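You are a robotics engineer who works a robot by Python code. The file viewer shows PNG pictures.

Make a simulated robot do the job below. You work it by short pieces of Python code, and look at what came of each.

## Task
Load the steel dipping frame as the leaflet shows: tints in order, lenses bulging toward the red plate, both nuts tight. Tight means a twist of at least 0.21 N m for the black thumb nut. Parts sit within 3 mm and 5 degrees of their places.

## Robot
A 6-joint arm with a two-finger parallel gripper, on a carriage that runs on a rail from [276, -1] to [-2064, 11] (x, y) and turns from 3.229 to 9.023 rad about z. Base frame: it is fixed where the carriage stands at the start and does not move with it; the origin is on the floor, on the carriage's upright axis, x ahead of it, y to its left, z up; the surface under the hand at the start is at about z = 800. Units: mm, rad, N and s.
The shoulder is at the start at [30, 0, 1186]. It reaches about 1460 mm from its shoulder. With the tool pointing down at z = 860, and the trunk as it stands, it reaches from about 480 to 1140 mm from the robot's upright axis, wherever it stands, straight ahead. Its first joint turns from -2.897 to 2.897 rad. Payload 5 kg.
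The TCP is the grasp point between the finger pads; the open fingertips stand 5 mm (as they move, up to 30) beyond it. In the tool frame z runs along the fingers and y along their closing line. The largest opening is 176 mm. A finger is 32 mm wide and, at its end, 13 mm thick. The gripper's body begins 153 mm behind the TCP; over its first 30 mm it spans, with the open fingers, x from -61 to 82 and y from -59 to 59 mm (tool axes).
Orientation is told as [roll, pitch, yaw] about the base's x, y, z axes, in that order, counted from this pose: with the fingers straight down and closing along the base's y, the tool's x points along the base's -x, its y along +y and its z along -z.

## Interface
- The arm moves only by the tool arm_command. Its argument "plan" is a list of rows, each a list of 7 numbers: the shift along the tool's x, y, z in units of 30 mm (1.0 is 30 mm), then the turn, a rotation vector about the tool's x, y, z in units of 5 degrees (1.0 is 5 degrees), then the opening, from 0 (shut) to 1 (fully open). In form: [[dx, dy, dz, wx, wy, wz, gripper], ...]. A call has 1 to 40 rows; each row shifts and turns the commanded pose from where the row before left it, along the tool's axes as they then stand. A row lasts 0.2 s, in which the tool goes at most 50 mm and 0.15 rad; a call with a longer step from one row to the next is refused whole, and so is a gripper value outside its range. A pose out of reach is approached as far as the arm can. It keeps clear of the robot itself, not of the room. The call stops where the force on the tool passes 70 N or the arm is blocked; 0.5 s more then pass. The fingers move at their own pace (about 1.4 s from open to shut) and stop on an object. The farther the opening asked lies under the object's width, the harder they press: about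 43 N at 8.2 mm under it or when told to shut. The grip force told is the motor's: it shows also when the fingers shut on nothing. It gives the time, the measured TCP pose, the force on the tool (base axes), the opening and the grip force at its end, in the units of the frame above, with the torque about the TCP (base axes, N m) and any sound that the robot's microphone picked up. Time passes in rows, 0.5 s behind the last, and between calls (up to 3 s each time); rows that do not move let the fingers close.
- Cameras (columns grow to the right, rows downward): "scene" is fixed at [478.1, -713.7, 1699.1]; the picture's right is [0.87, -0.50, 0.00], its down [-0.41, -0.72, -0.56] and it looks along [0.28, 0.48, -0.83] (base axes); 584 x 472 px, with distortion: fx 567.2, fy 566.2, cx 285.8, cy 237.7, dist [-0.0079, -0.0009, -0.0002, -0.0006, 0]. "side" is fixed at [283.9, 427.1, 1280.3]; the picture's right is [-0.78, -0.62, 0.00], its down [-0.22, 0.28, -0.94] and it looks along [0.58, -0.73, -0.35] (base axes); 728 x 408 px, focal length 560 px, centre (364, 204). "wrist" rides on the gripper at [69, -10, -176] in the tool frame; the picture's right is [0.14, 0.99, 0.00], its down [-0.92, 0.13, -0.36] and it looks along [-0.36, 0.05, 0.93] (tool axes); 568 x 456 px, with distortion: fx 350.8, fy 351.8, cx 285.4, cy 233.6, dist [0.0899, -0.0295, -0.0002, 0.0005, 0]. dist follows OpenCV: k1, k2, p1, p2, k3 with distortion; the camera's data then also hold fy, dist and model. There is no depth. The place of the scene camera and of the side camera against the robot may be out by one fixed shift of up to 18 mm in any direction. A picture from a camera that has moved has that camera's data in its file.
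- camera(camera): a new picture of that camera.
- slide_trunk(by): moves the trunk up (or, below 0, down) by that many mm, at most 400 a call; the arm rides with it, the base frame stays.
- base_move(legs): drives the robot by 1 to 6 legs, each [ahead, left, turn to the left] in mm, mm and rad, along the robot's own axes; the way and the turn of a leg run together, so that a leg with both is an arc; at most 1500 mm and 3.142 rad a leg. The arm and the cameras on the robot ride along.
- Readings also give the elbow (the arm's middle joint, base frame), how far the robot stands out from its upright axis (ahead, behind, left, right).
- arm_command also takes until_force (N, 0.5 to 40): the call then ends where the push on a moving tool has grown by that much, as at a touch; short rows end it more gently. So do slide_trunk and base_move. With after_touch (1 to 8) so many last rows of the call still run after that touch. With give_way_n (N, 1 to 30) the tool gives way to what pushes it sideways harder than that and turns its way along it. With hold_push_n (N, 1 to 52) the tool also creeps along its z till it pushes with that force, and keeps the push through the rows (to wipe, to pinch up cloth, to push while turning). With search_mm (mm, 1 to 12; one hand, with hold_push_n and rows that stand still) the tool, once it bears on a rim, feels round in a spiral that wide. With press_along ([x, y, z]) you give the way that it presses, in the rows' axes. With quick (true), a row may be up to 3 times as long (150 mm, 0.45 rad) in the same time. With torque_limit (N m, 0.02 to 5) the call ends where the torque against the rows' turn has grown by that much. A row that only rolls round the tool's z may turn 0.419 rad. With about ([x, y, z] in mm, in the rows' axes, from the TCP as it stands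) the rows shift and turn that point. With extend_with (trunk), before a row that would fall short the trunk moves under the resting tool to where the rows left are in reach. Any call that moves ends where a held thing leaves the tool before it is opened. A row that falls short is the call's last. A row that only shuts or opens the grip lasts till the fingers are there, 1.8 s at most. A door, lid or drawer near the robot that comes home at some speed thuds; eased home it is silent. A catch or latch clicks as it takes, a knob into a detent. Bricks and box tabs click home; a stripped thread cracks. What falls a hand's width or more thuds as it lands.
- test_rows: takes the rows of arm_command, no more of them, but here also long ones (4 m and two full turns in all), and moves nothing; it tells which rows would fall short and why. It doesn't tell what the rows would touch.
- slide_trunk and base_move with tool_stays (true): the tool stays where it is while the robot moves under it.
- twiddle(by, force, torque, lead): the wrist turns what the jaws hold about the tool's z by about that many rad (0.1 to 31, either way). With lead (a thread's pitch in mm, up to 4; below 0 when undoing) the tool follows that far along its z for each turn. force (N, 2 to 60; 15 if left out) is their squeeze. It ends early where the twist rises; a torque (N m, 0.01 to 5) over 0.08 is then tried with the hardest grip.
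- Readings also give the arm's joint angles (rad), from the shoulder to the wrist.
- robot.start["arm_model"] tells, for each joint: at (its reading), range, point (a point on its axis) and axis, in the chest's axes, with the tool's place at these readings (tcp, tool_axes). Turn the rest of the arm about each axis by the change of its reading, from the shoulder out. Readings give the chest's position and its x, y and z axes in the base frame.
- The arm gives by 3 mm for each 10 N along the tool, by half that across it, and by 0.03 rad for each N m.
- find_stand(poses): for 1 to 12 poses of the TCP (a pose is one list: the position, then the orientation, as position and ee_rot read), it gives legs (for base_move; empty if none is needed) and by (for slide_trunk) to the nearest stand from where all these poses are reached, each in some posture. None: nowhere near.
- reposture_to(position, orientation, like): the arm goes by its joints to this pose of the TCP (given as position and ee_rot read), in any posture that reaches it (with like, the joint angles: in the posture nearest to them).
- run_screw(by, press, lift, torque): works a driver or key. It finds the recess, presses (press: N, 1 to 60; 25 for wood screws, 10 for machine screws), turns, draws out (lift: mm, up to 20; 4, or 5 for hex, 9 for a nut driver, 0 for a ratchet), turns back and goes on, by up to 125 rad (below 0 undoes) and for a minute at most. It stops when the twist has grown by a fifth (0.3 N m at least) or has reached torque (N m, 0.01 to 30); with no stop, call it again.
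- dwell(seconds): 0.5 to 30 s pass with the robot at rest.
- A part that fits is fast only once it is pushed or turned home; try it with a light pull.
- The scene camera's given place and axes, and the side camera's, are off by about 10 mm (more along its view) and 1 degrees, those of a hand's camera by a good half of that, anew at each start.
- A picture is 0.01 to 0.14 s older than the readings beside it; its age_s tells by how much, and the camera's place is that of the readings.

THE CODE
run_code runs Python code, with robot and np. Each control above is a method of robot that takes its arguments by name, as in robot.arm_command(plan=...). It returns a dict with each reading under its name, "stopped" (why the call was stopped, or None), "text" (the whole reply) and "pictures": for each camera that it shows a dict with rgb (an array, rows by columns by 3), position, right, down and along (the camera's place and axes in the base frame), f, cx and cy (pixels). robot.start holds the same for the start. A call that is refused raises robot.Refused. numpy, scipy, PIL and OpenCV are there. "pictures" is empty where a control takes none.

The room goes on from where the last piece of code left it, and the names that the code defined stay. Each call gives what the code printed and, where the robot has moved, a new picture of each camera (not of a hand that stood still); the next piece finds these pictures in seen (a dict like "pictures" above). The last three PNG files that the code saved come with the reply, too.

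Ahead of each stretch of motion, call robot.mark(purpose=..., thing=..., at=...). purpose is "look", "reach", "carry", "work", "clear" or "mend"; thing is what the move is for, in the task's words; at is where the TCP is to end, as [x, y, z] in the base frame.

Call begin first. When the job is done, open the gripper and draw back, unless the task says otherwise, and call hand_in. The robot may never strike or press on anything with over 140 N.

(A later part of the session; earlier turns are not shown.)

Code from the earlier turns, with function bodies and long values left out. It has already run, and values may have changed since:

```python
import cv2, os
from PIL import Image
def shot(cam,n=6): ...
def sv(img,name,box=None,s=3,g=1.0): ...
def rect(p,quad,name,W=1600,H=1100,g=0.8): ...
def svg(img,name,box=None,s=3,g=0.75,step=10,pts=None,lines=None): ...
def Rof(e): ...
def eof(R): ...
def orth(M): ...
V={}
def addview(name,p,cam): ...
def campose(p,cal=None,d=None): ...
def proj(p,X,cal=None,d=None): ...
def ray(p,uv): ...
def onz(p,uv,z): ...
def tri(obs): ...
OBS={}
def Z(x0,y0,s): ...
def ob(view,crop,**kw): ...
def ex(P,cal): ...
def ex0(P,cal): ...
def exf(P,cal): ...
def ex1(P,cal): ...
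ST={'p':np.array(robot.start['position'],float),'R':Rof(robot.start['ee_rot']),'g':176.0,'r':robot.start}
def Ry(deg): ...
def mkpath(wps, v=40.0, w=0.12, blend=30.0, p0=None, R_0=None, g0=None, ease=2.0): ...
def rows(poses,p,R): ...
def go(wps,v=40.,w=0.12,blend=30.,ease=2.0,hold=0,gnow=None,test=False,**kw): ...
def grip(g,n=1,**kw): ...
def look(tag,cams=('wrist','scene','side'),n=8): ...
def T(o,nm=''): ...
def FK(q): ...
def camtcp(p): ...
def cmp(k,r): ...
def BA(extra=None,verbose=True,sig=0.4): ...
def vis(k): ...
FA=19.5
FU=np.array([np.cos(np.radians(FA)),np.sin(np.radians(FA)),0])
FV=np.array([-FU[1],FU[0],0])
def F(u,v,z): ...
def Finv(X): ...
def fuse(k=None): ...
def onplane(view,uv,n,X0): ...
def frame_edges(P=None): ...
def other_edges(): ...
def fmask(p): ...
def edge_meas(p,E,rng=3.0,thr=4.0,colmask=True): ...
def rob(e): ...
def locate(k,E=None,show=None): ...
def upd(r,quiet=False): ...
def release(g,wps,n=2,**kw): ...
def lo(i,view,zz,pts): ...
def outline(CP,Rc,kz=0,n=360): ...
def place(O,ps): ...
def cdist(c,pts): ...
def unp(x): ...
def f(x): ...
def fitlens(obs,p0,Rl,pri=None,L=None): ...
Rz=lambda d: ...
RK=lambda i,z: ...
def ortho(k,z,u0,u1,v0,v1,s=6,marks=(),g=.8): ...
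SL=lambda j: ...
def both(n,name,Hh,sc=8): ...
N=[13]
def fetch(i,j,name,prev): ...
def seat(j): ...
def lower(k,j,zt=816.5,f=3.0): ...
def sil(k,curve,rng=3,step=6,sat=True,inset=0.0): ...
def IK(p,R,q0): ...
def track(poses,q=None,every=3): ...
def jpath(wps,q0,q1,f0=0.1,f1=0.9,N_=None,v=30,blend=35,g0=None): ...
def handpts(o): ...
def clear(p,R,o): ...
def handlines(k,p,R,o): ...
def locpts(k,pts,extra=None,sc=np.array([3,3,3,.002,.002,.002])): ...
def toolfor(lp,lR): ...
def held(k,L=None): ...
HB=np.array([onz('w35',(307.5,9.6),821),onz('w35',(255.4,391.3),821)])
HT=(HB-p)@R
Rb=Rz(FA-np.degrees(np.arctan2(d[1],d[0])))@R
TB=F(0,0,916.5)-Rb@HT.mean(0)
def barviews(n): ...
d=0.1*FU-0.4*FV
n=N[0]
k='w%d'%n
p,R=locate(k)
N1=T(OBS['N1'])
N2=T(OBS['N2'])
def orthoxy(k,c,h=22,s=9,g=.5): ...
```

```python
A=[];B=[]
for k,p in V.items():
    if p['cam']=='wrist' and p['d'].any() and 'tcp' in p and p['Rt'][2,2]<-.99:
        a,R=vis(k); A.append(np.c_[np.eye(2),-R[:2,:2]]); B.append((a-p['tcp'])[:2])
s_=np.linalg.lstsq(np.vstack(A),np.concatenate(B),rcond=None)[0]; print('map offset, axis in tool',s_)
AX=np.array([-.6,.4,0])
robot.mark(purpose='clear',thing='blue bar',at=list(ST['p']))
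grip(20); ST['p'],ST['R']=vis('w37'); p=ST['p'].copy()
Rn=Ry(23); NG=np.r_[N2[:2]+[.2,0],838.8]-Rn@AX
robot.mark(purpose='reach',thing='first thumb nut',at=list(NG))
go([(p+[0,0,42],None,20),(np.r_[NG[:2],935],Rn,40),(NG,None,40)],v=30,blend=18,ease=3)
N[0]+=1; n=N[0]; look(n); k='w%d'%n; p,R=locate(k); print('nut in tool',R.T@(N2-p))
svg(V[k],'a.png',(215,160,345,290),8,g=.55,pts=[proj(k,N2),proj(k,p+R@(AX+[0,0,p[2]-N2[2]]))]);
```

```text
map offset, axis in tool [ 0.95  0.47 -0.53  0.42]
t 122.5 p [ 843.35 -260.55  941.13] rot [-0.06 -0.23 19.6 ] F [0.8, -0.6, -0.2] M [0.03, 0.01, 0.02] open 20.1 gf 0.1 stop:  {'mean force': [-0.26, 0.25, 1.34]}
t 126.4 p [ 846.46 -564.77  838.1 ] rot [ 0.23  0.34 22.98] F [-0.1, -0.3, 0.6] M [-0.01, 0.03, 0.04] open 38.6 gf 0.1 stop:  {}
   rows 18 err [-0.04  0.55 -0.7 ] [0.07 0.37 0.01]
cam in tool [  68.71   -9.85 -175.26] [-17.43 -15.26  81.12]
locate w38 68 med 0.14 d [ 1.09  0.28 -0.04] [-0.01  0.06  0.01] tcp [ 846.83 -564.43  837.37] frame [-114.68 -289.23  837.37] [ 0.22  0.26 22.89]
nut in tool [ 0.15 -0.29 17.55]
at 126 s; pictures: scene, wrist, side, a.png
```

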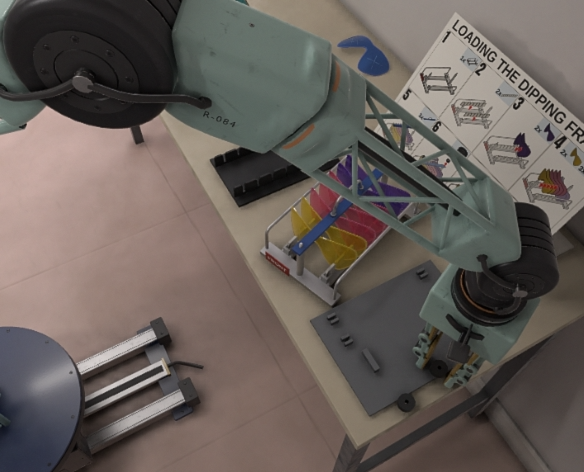

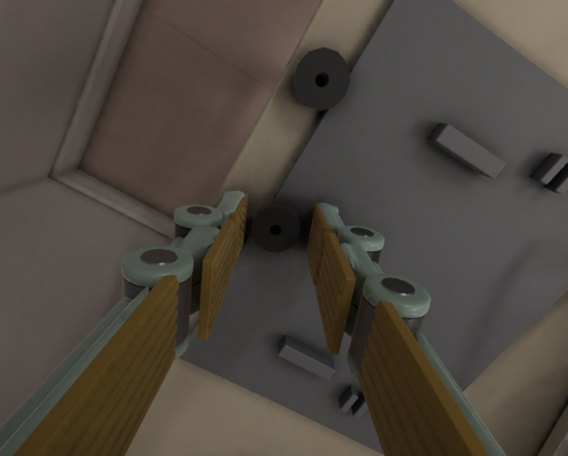

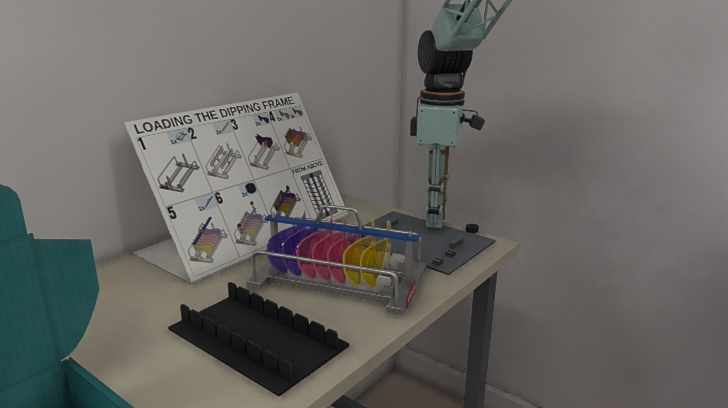

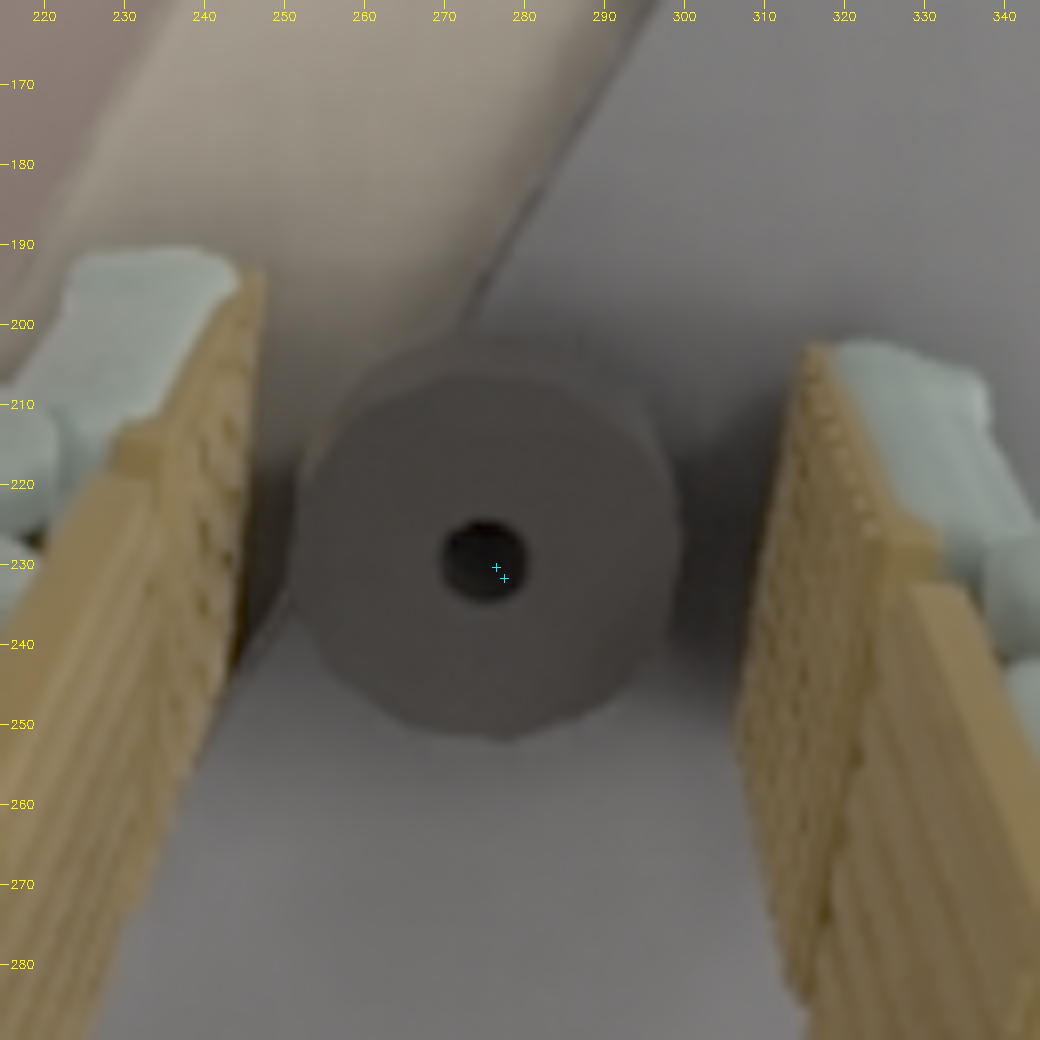

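```python
def hole(k,c=(277,231)):
    g=V[k]['rgbf'].mean(2); x0,y0=int(c[0])-11,int(c[1])-11; s_=g[y0:y0+23,x0:x0+23]; hi=np.median(s_); lo_=np.percentile(s_,4)
    wv=np.clip((hi-s_)/(hi-lo_)*2-.5,0,1); yy,xx=np.mgrid[:23,:23]; return np.array([x0+(wv*xx).sum()/wv.sum(),y0+(wv*yy).sum()/wv.sum()])
def intool(k,uv,zt):
    p,R=vis(k); return R.T@(onplane(k,uv,R[:,2],p+R[:,2]*zt)-p)
print(hole('w38'),intool('w38',hole('w38'),17.55)-AX)
r=robot.arm_command(plan=[[.8/30,-.7/30,0,0,0,0,32/176],[0,0,0,0,0,0,0],[0,0,0,0,0,0,0]]); ST['g']=0; upd(r)
N[0]+=1; n=N[0]; look(n); k='w%d'%n; p,R=locate(k); NT=intool(k,hole(k),p[2]-N2[2]); print(hole(k),NT,NT-AX)
svg(V[k],'a.png',(215,160,345,290),6,g=.55,pts=[proj(k,p+R@(AX+[0,0,p[2]-N2[2]]))]);
```

```text
[275.15 229.63] [ 1.14 -1.5  17.55]
t 127.3 p [ 845.99 -566.08  838.04] rot [-0.29 -0.06 23.03] F [-0.1, 0.8, 0.0] M [0.01, 0.02, 0.0] open 27.1 gf 42.1 stop:  {'mean force': [0.04, -0.1, 0.24]}
cam in tool [  70.22  -10.16 -176.12] [-17.44 -15.23  81.06]
locate w39 64 med 0.27 d [1.19 0.84 1.13] [-0.02  0.06  0.02] tcp [ 845.81 -565.93  837.29] frame [-116.14 -290.31  837.29] [-0.29 -0.15 22.98]
[277.12 232.94] [-1.22  0.24 17.47] [-0.62 -0.16 17.47]
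at 127 s; pictures: scene, wrist, side, a.png
```

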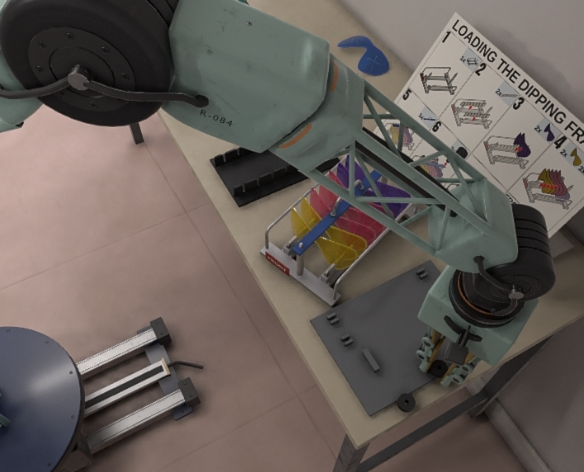

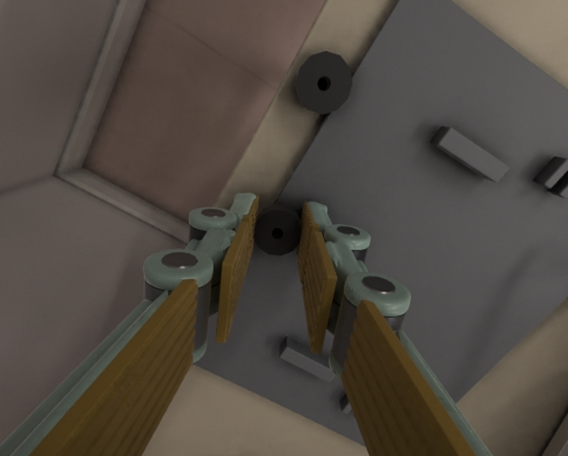

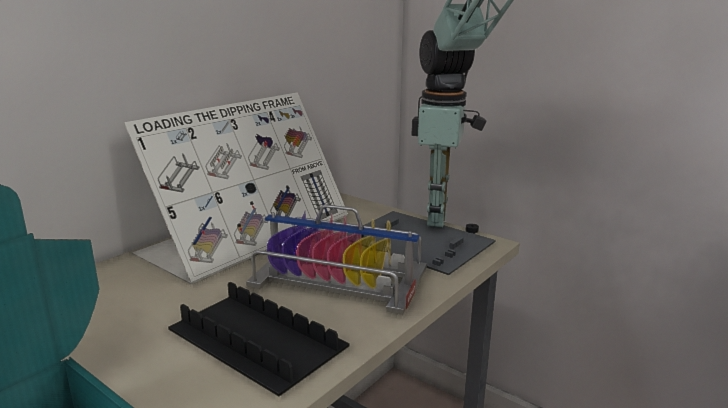

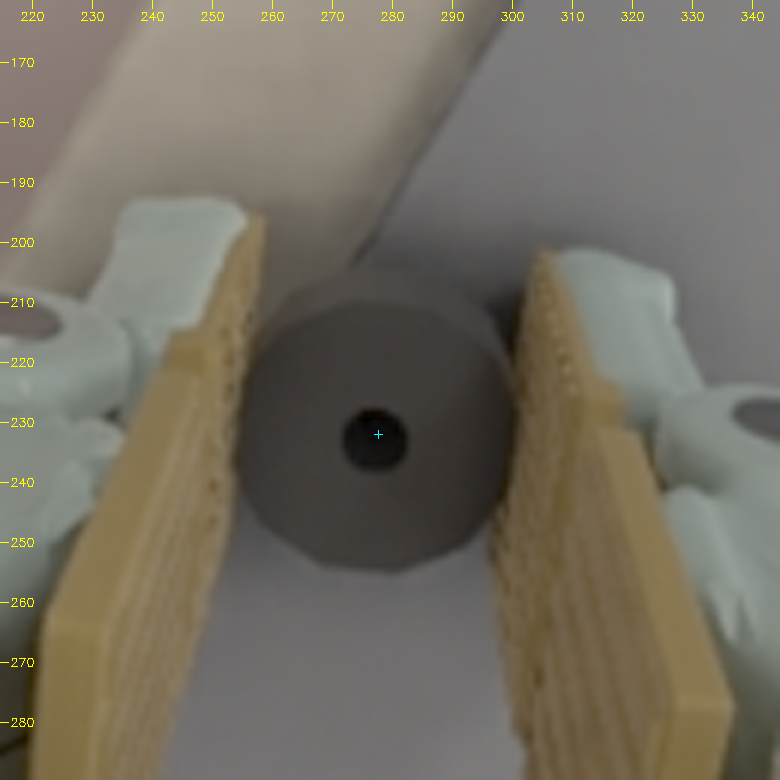

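```python
ims=[]
for k in ('w12','w13','w15','w16','w18','w19'): ims.append(ortho(k,905.5,115.7,135.7,-10,10,12,[(125.7,0)]))
ims2=[ortho(k,905.5,-135.7,-115.7,-10,10,12,[(-125.7,0)]) for k in ('w18','w21','w24','w27','w28','w33')]
Image.fromarray(np.vstack([np.hstack([i[:240,:240] for i in ims]),np.hstack([i[:240,:240] for i in ims2])])).save('b.png')
ST['p'],ST['R']=vis('w39'); p=ST['p'].copy()
Rn=Ry(125); TN=F(125.7,0,905.5+18+4.5)-Rn@NT
robot.mark(purpose='carry',thing='first thumb nut',at=list(TN-[0,0,5]))
go([(p+[0,0,105],None,0),(TN+[0,0,32],Rn,0),(TN,None,0)],v=32,w=.13,blend=28,ease=3)
N[0]+=1; n=N[0]; look(n); k='w%d'%n; p,R=locate(k,show='c.png'); print(Finv(p+R@(NT+[0,0,18])),hole(k),ST['r']['joint angles'])
def nutviews(n,u,name='a.png'):
    k='w%d'%n; p,R=vis(k); st=F(u,0,905.5); row=[]
    for c in ('sd','sc'):
        m=proj(c+'0',st).astype(int); row.append(svg(V[c+str(n)],None,(m[0]-24,m[1]-24,m[0]+24,m[1]+16),15,g=.6,pts=proj(c+'0',[st,p+R@NT,p+R@(NT+[0,0,18])])))
    Image.fromarray(np.hstack(row)).save(name)
nutviews(n,125.7)
```

```text
t 132.0 p [ 976.84 -211.97  946.51] rot [  0.06  -0.4  125.02] F [0.0, 0.0, 0.2] M [-0.01, 0.0, -0.01] open 27.1 gf 43.1 stop:  {}
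   rows 21 err [-0.93  0.44  1.04] [0.31 0.35 0.03]
cam in tool [  69.7    -9.76 -175.17] [-17.35 -15.25  81.15]
locate w40 83 med 0.21 d [ 0.28 -0.18  0.65] [ 0.03  0.02 -0.02] tcp [ 978.04 -212.19  944.73] frame [126.58  -1.   944.73] [  0.03  -0.41 124.9 ]
[125.94   0.36 909.27] [276.99 233.25] [0.222, 0.974, 0.0, 1.213, 0.005, 0.963, -2.407]
at 132 s; pictures: scene, wrist, side, b.png, c.png, a.png
```

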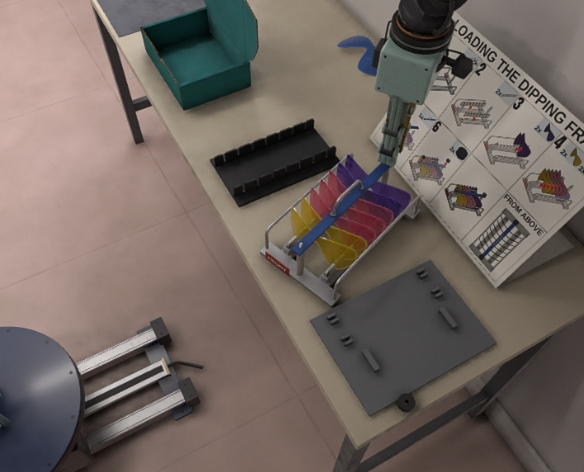

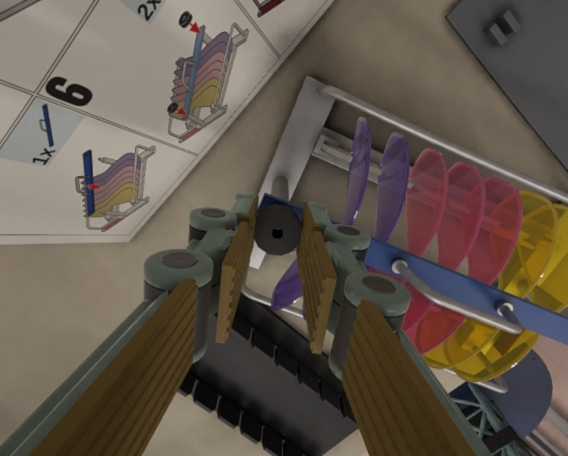

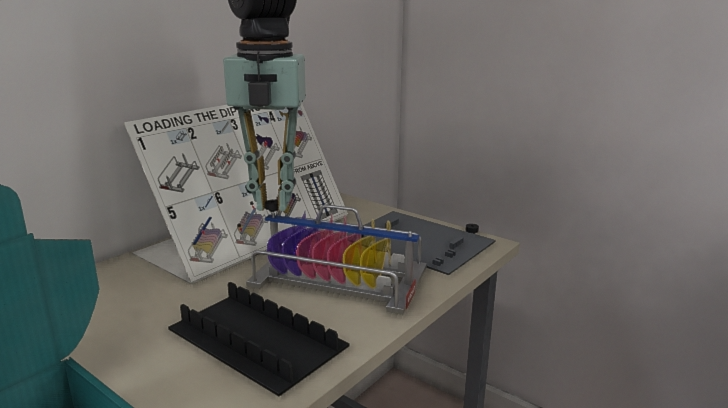

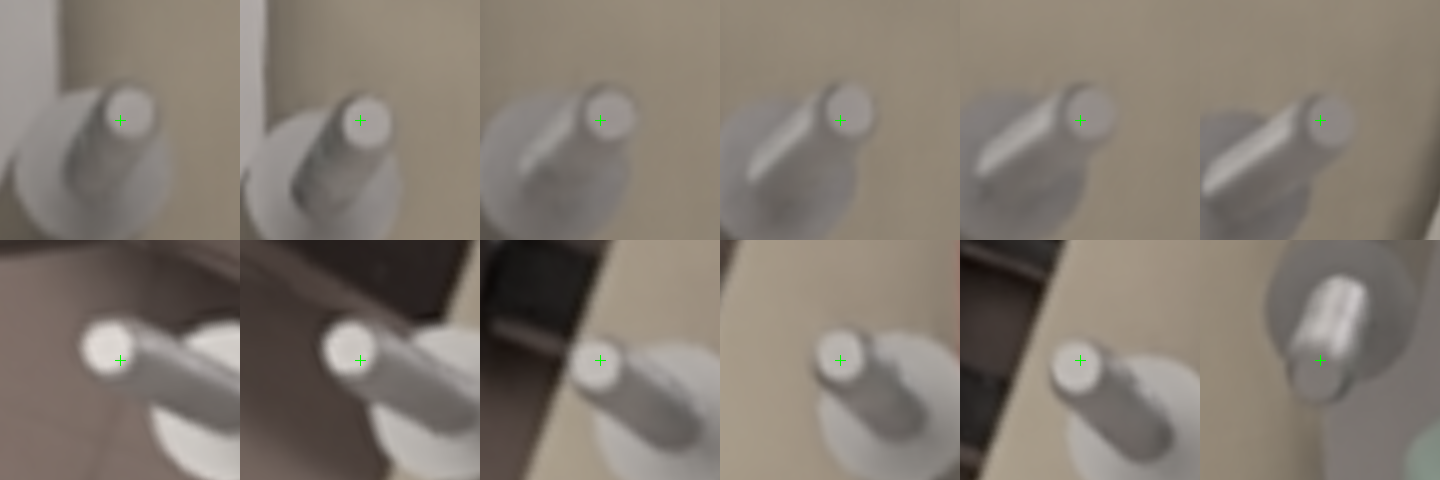

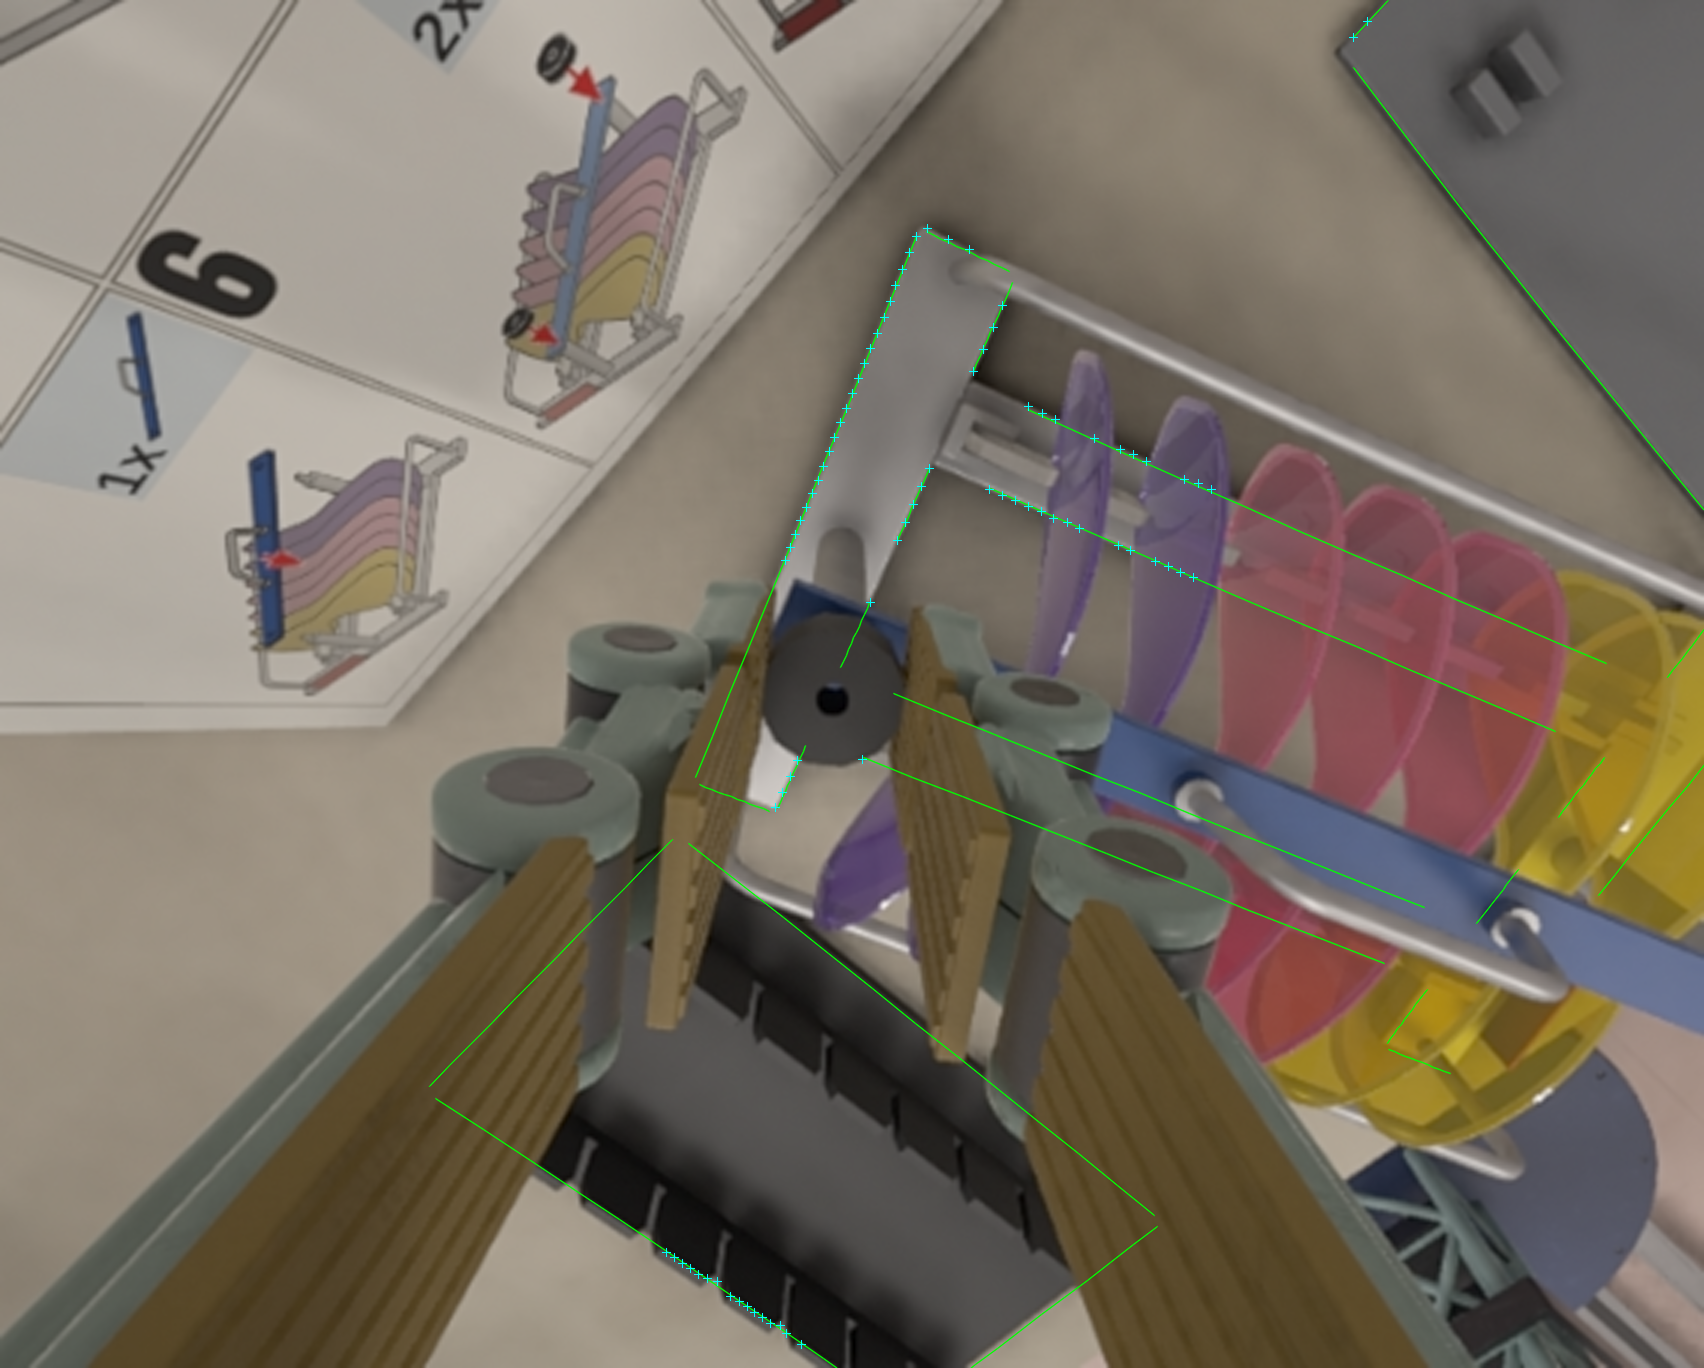

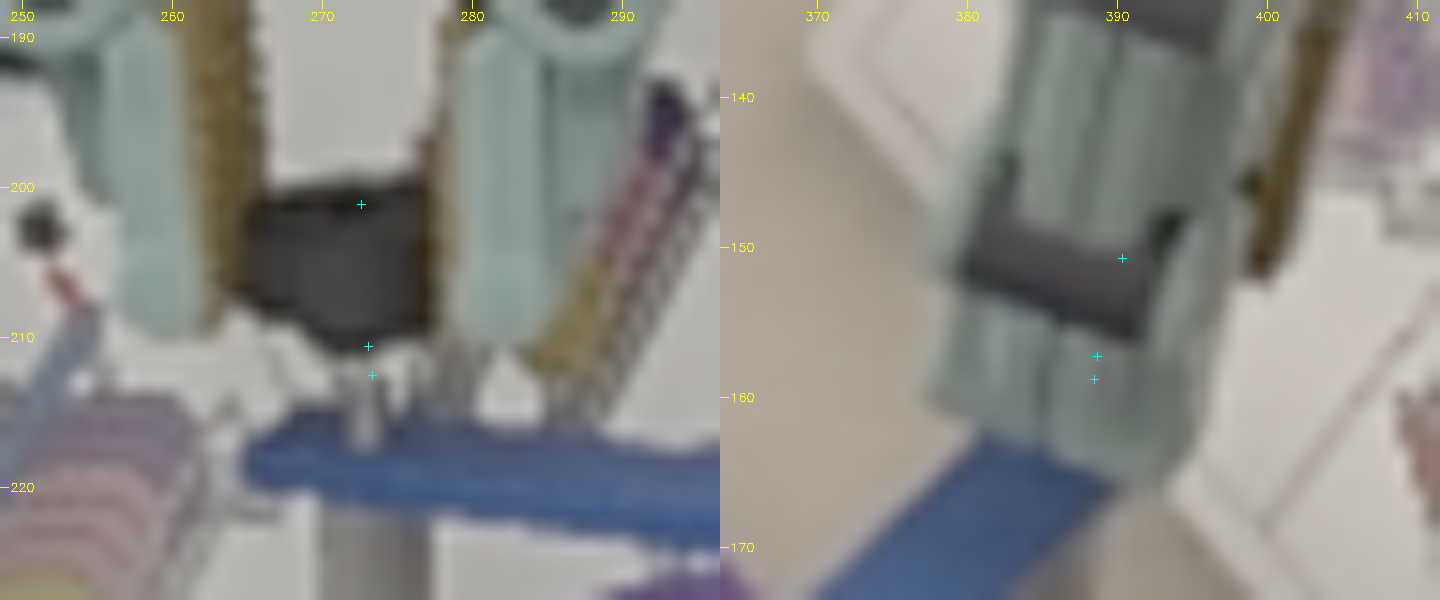

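```python
ST['p'],ST['R']=vis('w40'); p=ST['p'].copy(); R=ST['R'].copy()
go([(p+[0,0,-8]-.3*FV,None,0)],v=1.4,ease=1,until_force=3)
N[0]+=1; n=N[0]; look(n); k='w%d'%n; EF=frame_edges()+other_edges()[:4]; p,R=locate(k,EF); print(Finv(p+R@(NT+[0,0,18])),hole(k),ST['r']['joint angles'])
nutviews(n,126.1)
```

```text
t 133.6 p [ 977.05 -212.22  939.36] rot [  0.06  -0.4  125.02] F [0.1, -1.1, 0.0] M [-0.01, 0.04, 0.01] open 26.9 gf 42.6 stop:  {}
   rows 7 err [-1.09  0.26  2.63] [-0.02  0.03  0.13]
cam in tool [  69.03   -9.69 -175.65] [-17.55 -15.24  81.04]
locate w41 70 med 0.24 d [-0.24 -1.33 -0.06] [ 0.04 -0.01 -0.02] tcp [ 978.57 -212.52  938.46] frame [126.98  -1.49 938.46] [  0.09  -0.48 125.01]
[126.29  -0.1  903.01] [277.11 232.65] [0.222, 0.981, 0.0, 1.211, 0.005, 0.956, -2.407]
at 134 s; pictures: scene, wrist, side, a.png
```

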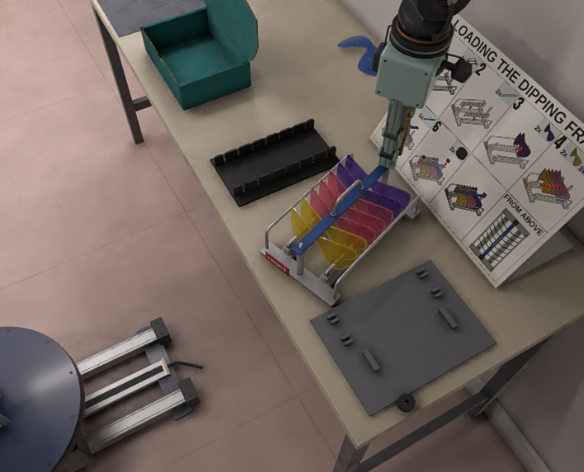

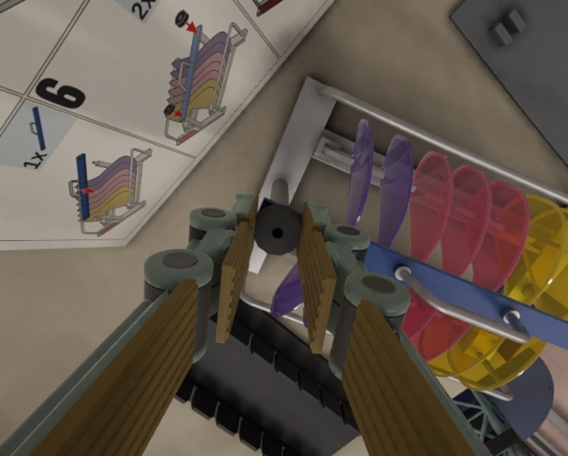

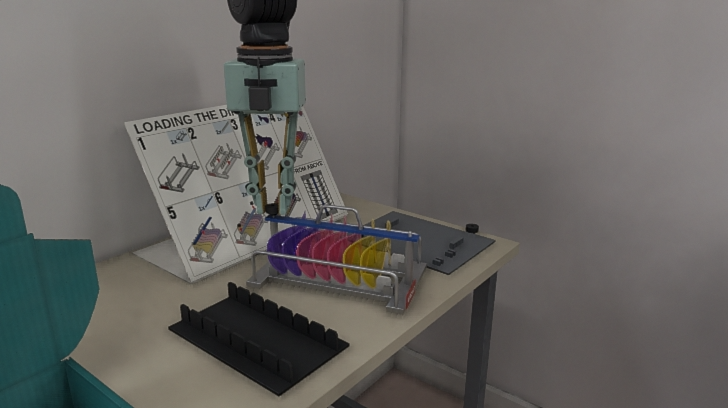

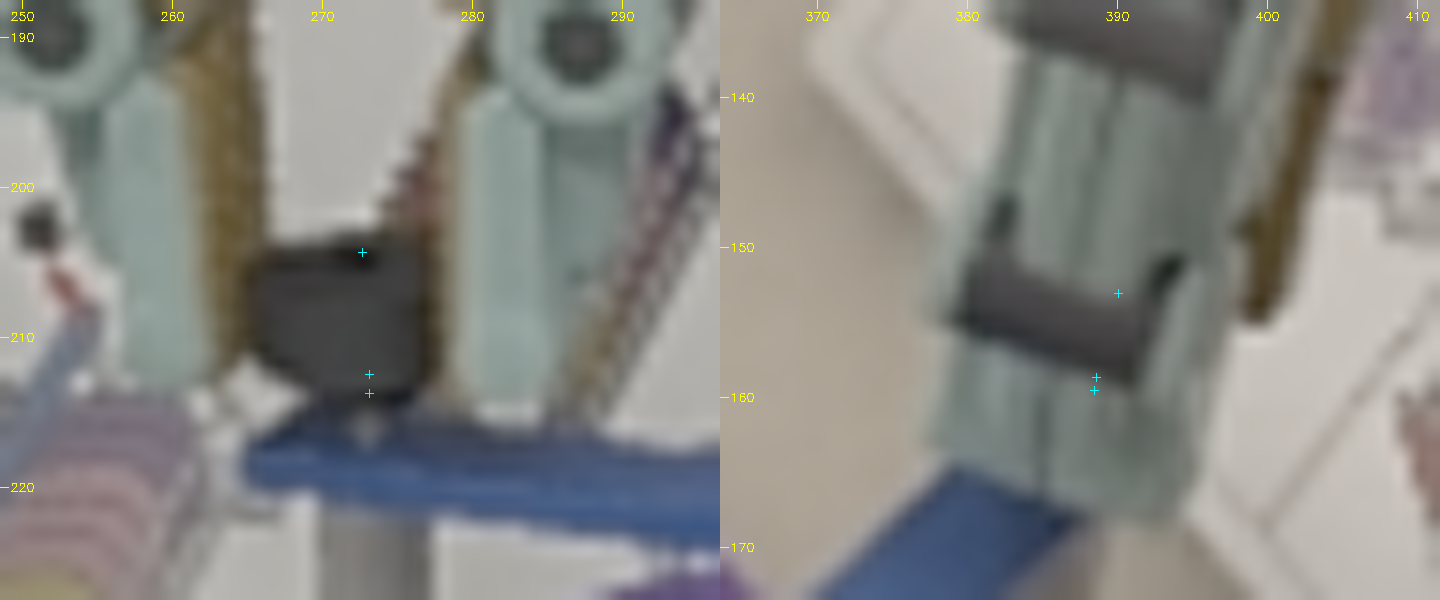

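```python
robot.mark(purpose='work',thing='first thumb nut',at=list(F(126.1,0,933.5)))
def firstturn(ecc,rad=4.7):
    n_=15; pl=[[0,0,0,0,0,0,0]]*2+[[0,0,0,0,0,np.degrees(rad/n_)/5,0]]*n_
    try: r=robot.arm_command(plan=pl,hold_push_n=4,torque_limit=0.18,about=[ecc,0,0])
    except robot.Refused as e_:
        print('refused',e_); return None
    upd(r); print(r['text'][-300:] if r['stopped'] else '',r['joint angles']); return r
r=firstturn(-.5)
if r:
    N[0]+=1; n=N[0]; look(n); k='w%d'%n; p,R=locate(k,EF); print(Finv(p+R@(NT+[0,0,18])),hole(k)); nutviews(n,126.1)
```

```text
t 139.0 p [ 976.96 -211.12  936.68] rot [  -0.4     0.06 -143.98] F [-3.8, 1.1, 3.2] M [0.05, 0.04, 0.02] open 26.0 gf 42.4 stop:  {}
 [0.222, 0.981, 0.0, 1.218, 0.009, 0.946, 2.286]
cam in tool [  70.01   -9.75 -175.91] [-17.37 -15.15  80.96]
locate w42 10 med 0.11 d [0.8  0.48 0.14] [-0.02  0.03  0.  ] tcp [ 977.7  -210.73  936.4 ] frame [126.75   0.49 936.4 ] [  -0.43    0.15 -143.93]
[125.66   0.2  900.92] [276.77 231.39]
at 139 s; pictures: scene, wrist, side, a.png
```

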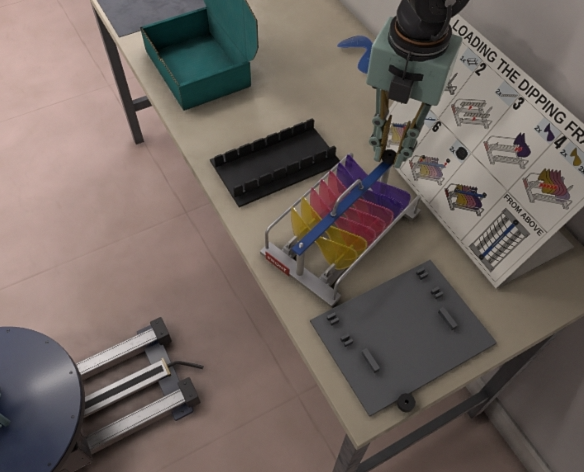

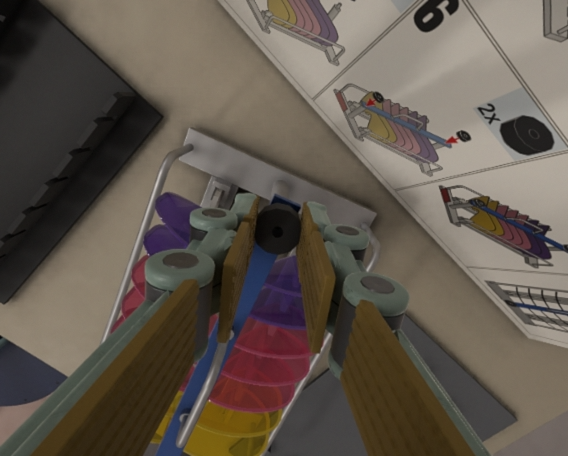

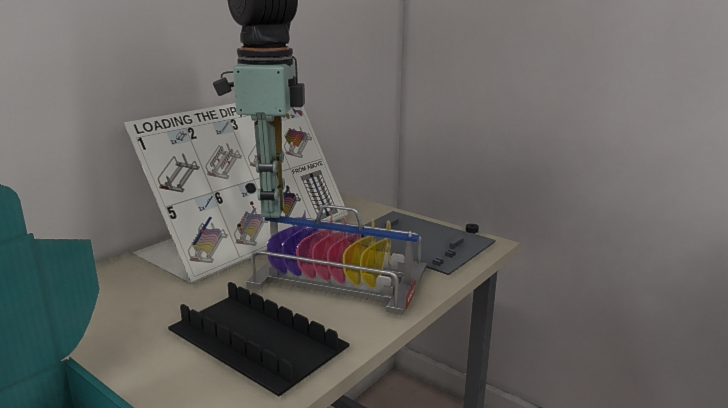

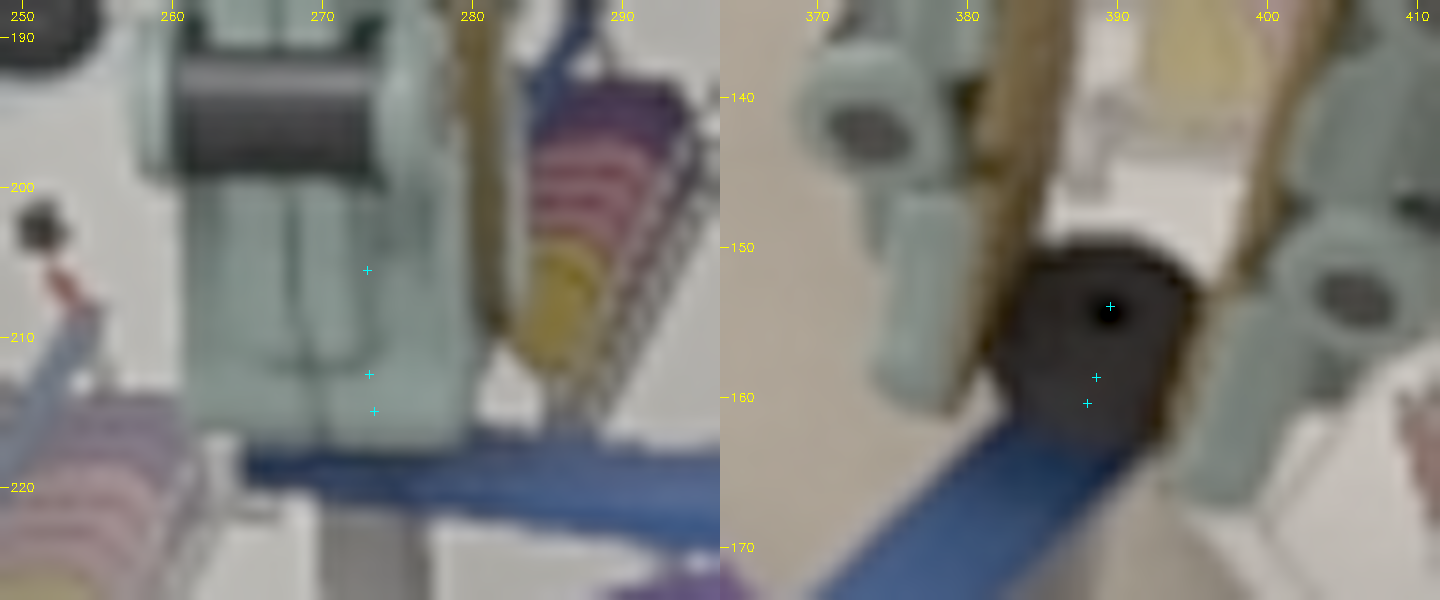

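```python
r=robot.twiddle(by=28,force=15,torque=0.29,lead=1.0); upd(r); print(r['text']); ST['g']=r['opening']
N[0]+=1; n=N[0]; look(n); k='w%d'%n; p,R=locate(k,EF); print(hole(k)); nutviews(n,126.1)
```

```text
t 200.2 p [ 976.23 -211.77  933.31] rot [  0.    -0.23 -26.87] F [-0.5, -0.4, -0.2] M [0.0, -0.02, -0.02] open 38.9 gf 0.0 stop: the twist at the wrist rose to the torque asked for {'mean force': [0.0, -0.04, 0.32], 'fingers rolled': 20.647, 'strokes': 9}
time: 200.2
position: [976.1, -211.9, 932.7]
ee_rot: [0.0, -0.004, -0.469]
contact_force: [-0.5, -0.4, -0.2]
mean force: [0.0, -0.04, 0.32]
moment: [0.0, -0.02, -0.02]
opening: 38.9
grip_force: 0.0
joint angles: [0.22, 0.979, 0.0, 1.23, 0.0, 0.93, 0.25]
elbow: [581.5, -121.0, 1512.0]
trunk travel left (down, up): [-153.0, 197.0]
robot x, y, heading: [1.3, -1.8, -0.004]
stands out: [1039.0, 2295.0, 356.0, 282.0]
chest position: [0.2, -0.4, 1185.9]
chest axes: [[1.0, 0.0, 0.0], [0.0, 1.0, 0.0], [0.0, 0.0, 1.0]]
fingers rolled: 20.647
strokes: 9
stopped: the twist at the wrist rose to the torque asked for
cam in tool [  68.7    -9.56 -175.52] [-17.42 -15.14  81.09]
locate w43 92 med 0.46 d [ 1.28 -0.22  0.07] [-0.    0.04  0.01] tcp [ 976.36 -210.98  932.45] frame [125.41   0.7  932.45] [  0.07  -0.16 -26.97]
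[277.54 231.63]
at 200 s; pictures: scene, wrist, side, a.png
```

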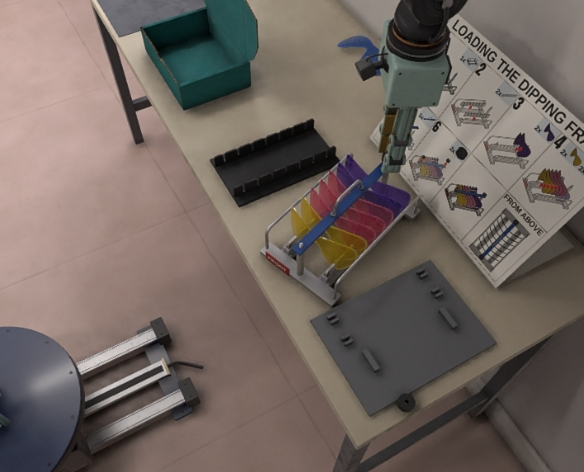

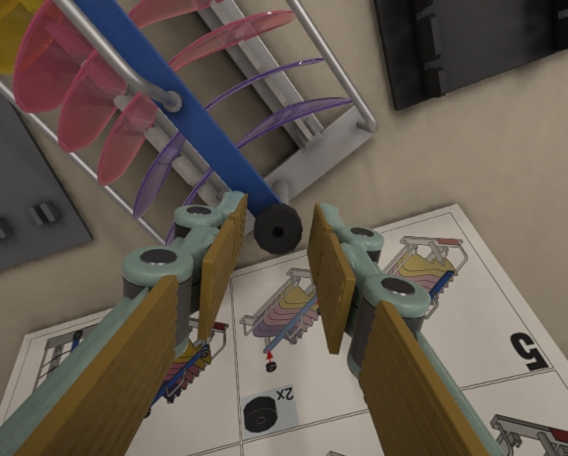

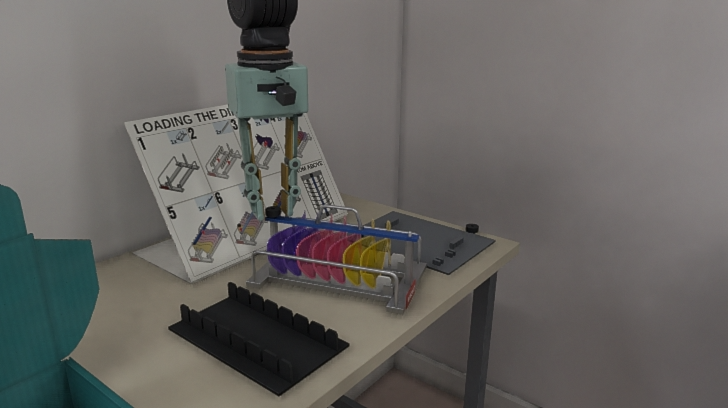

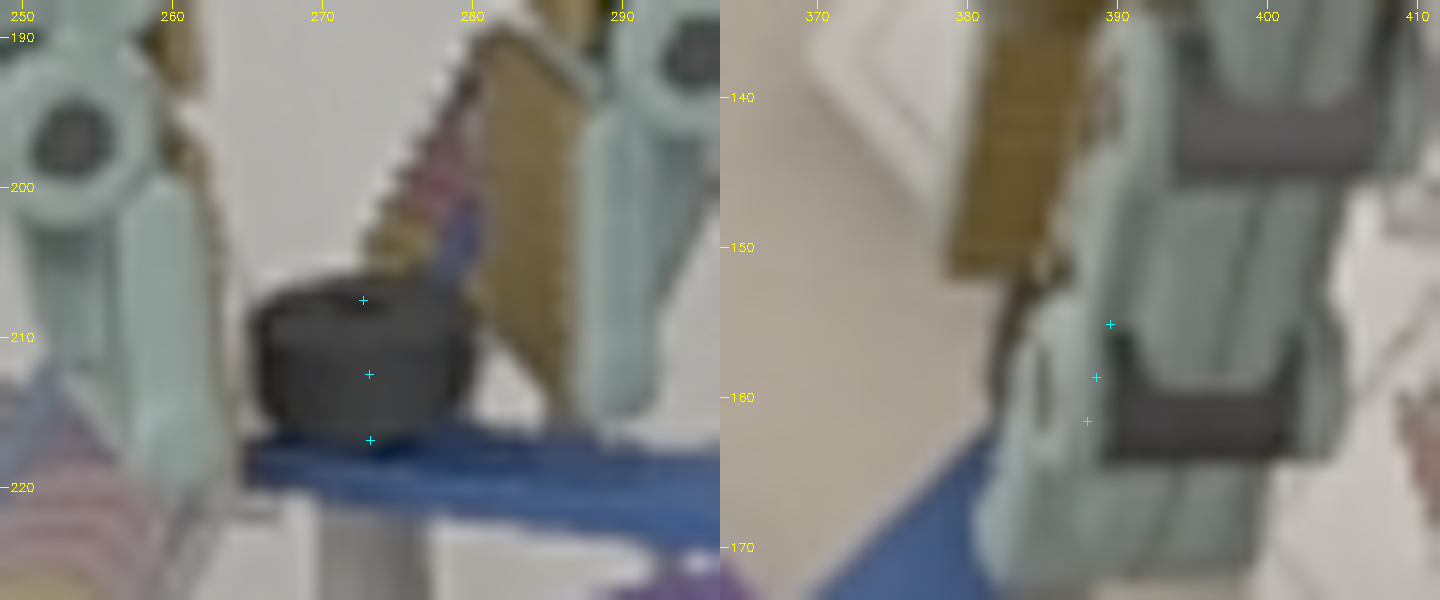

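```python
def shift(a,b,box):
    x0,y0,x1,y1=box; A=V[a]['rgbf'][y0:y1,x0:x1].mean(2); B=V[b]['rgbf'][y0:y1,x0:x1].mean(2)
    _,M=cv2.findTransformECC(A,B,np.eye(2,3,dtype=np.float32),cv2.MOTION_TRANSLATION); return M[:,2]
print('frame shift px',shift('sc37','sc43',(256,232,292,280)),shift('sd37','sd43',(243,250,266,292)))
print([onz(k,hole(k,proj(k,N1)),814.3) for k in ('w34','w35','w38','w39')])
ST['p'],ST['R']=vis('w43'); p=ST['p'].copy(); ST['g']=39
Rn=Ry(15); NG=np.array([769.4,-584.2,834.6])-Rn@AX
robot.mark(purpose='reach',thing='second thumb nut',at=list(NG))
go([(p+[0,0,40],None,39),(np.r_[NG[:2],925],Rn,39),(NG,None,39)],v=32,blend=18,ease=3)
N[0]+=1; n=N[0]; look(n); k='w%d'%n; p,R=locate(k,EF); off=intool(k,hole(k),p[2]-N1[2])-AX; print(hole(k),off)
svg(V[k],'a.png',(215,160,345,290),6,g=.55,pts=[proj(k,p+R@(AX+[0,0,p[2]-N1[2]]))]);
```

```text
frame shift px [ 0.12 -0.04] [-0.07 -0.11]
[array([ 769.88, -583.65,  814.3 ]), array([ 769.85, -583.92,  814.3 ]), array([ 769.76, -584.2 ,  814.3 ]), array([ 769.85, -584.32,  814.3 ])]
t 204.8 p [ 768.98 -585.39  835.53] rot [ 0.29  0.11 14.84] F [0.5, -0.5, -0.6] M [0.02, 0.03, 0.01] open 38.9 gf 0.0 stop:  {}
   rows 21 err [ 0.05 -0.65  0.93] [ 0.25  0.19 -0.11]
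cam in tool [  70.48   -9.55 -176.88] [-17.39 -15.2   81.05]
locate w44 41 med 0.13 d [0.27 0.95 0.57] [-0.01 -0.01 -0.01] tcp [ 768.59 -585.88  836.02] frame [-195.6  -283.34  836.02] [ 0.23  0.11 14.85]
[278.81 228.98] [ 0.29  0.63 21.7 ]
at 205 s; pictures: scene, wrist, side, a.png
```

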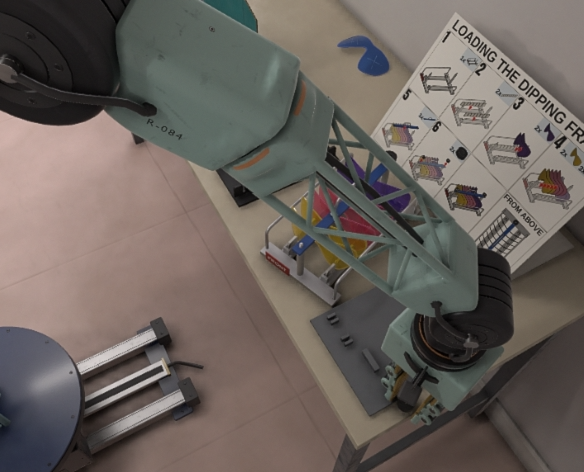

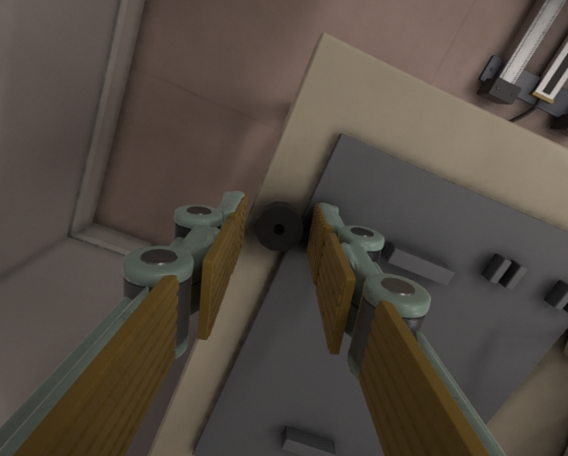

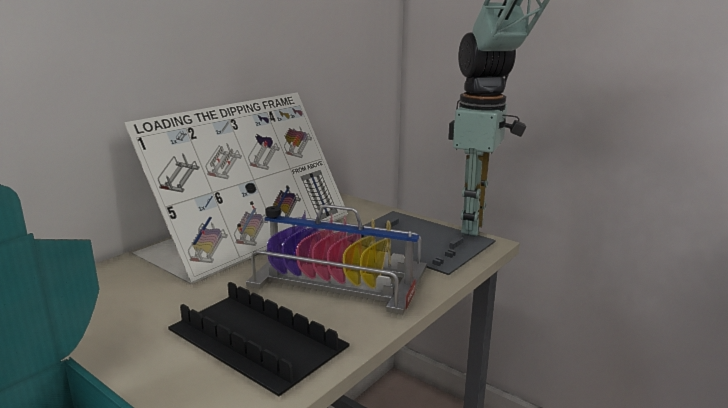

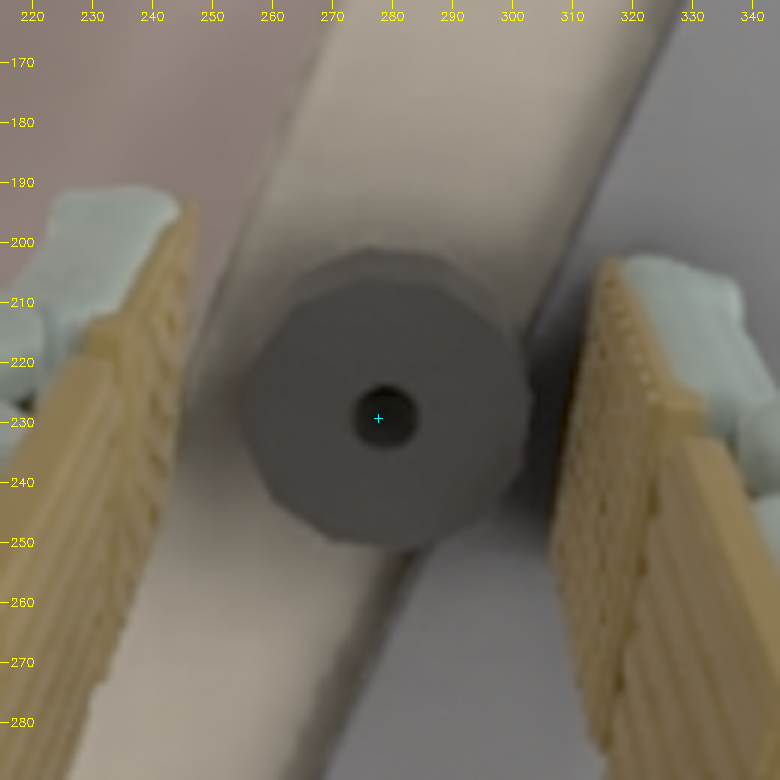

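```python
r=robot.arm_command(plan=[[0,.2/30,1.5/30,0,0,0,32/176],[0,0,0,0,0,0,0],[0,0,0,0,0,0,0]]); ST['g']=0; upd(r)
N[0]+=1; n=N[0]; look(n); k='w%d'%n; p,R=locate(k,EF); zc=(p[2]+fuse(k)[0][2]-.7)/2; NT=intool(k,hole(k),zc-N1[2]); print(hole(k),NT,NT-AX)
assert 25<r['opening']<29
ST['p'],ST['R']=p,R
Rn=Ry(115); TN=F(-125.6,-.4,906+18+4)-Rn@NT
robot.mark(purpose='carry',thing='second thumb nut',at=list(TN-[0,0,7]))
go([(p+[0,0,105],None,0),(TN+[0,0,30],Rn,0),(TN,None,0)],v=32,w=.13,blend=28,ease=3)
N[0]+=1; n=N[0]; look(n); k='w%d'%n; p,R=locate(k,EF,show='c.png'); print(Finv(p+R@(NT+[0,0,18])),hole(k),ST['r']['joint angles'])
nutviews(n,-125.6)
```

```text
t 205.9 p [ 768.03 -584.52  833.73] rot [ 0.29  0.11 14.84] F [-0.7, 0.6, 1.3] M [0.04, 0.02, 0.05] open 26.8 gf 42.4 stop:  {'mean force': [0.3, 0.53, 1.32]}
cam in tool [  67.84  -10.33 -176.69] [-17.49 -15.31  81.16]
locate w45 45 med 0.23 d [ 0.64 -0.23 -0.19] [ 0.    0.04 -0.04] tcp [ 769.29 -585.13  834.44] frame [-194.69 -282.87  834.44] [ 0.28  0.01 14.77]
[277.69 230.23] [-0.35  0.42 19.52] [ 0.25  0.02 19.52]
t 210.6 p [ 738.18 -294.25  945.54] rot [  0.06   0.   114.71] F [-0.5, -0.1, 0.1] M [0.0, -0.02, 0.0] open 26.8 gf 43.2 stop:  {}
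   rows 21 err [-2.48  1.7  -1.99] [-0.01  0.04 -0.23]
cam in tool [  69.1   -10.64 -176.78] [-17.52 -15.19  81.  ]
locate w46 71 med 0.21 d [-0.13 -0.23  0.3 ] [ 0.   -0.   -0.02] tcp [ 739.71 -293.63  945.84] frame [-125.26    1.79  945.84] [  0.07  -0.07 114.79]
[-125.76    2.14  908.32] [277.47 230.61] [0.394, 0.726, 0.0, 1.817, 0.0, 0.599, -2.398]
at 211 s; pictures: scene, wrist, side, c.png, a.png
```

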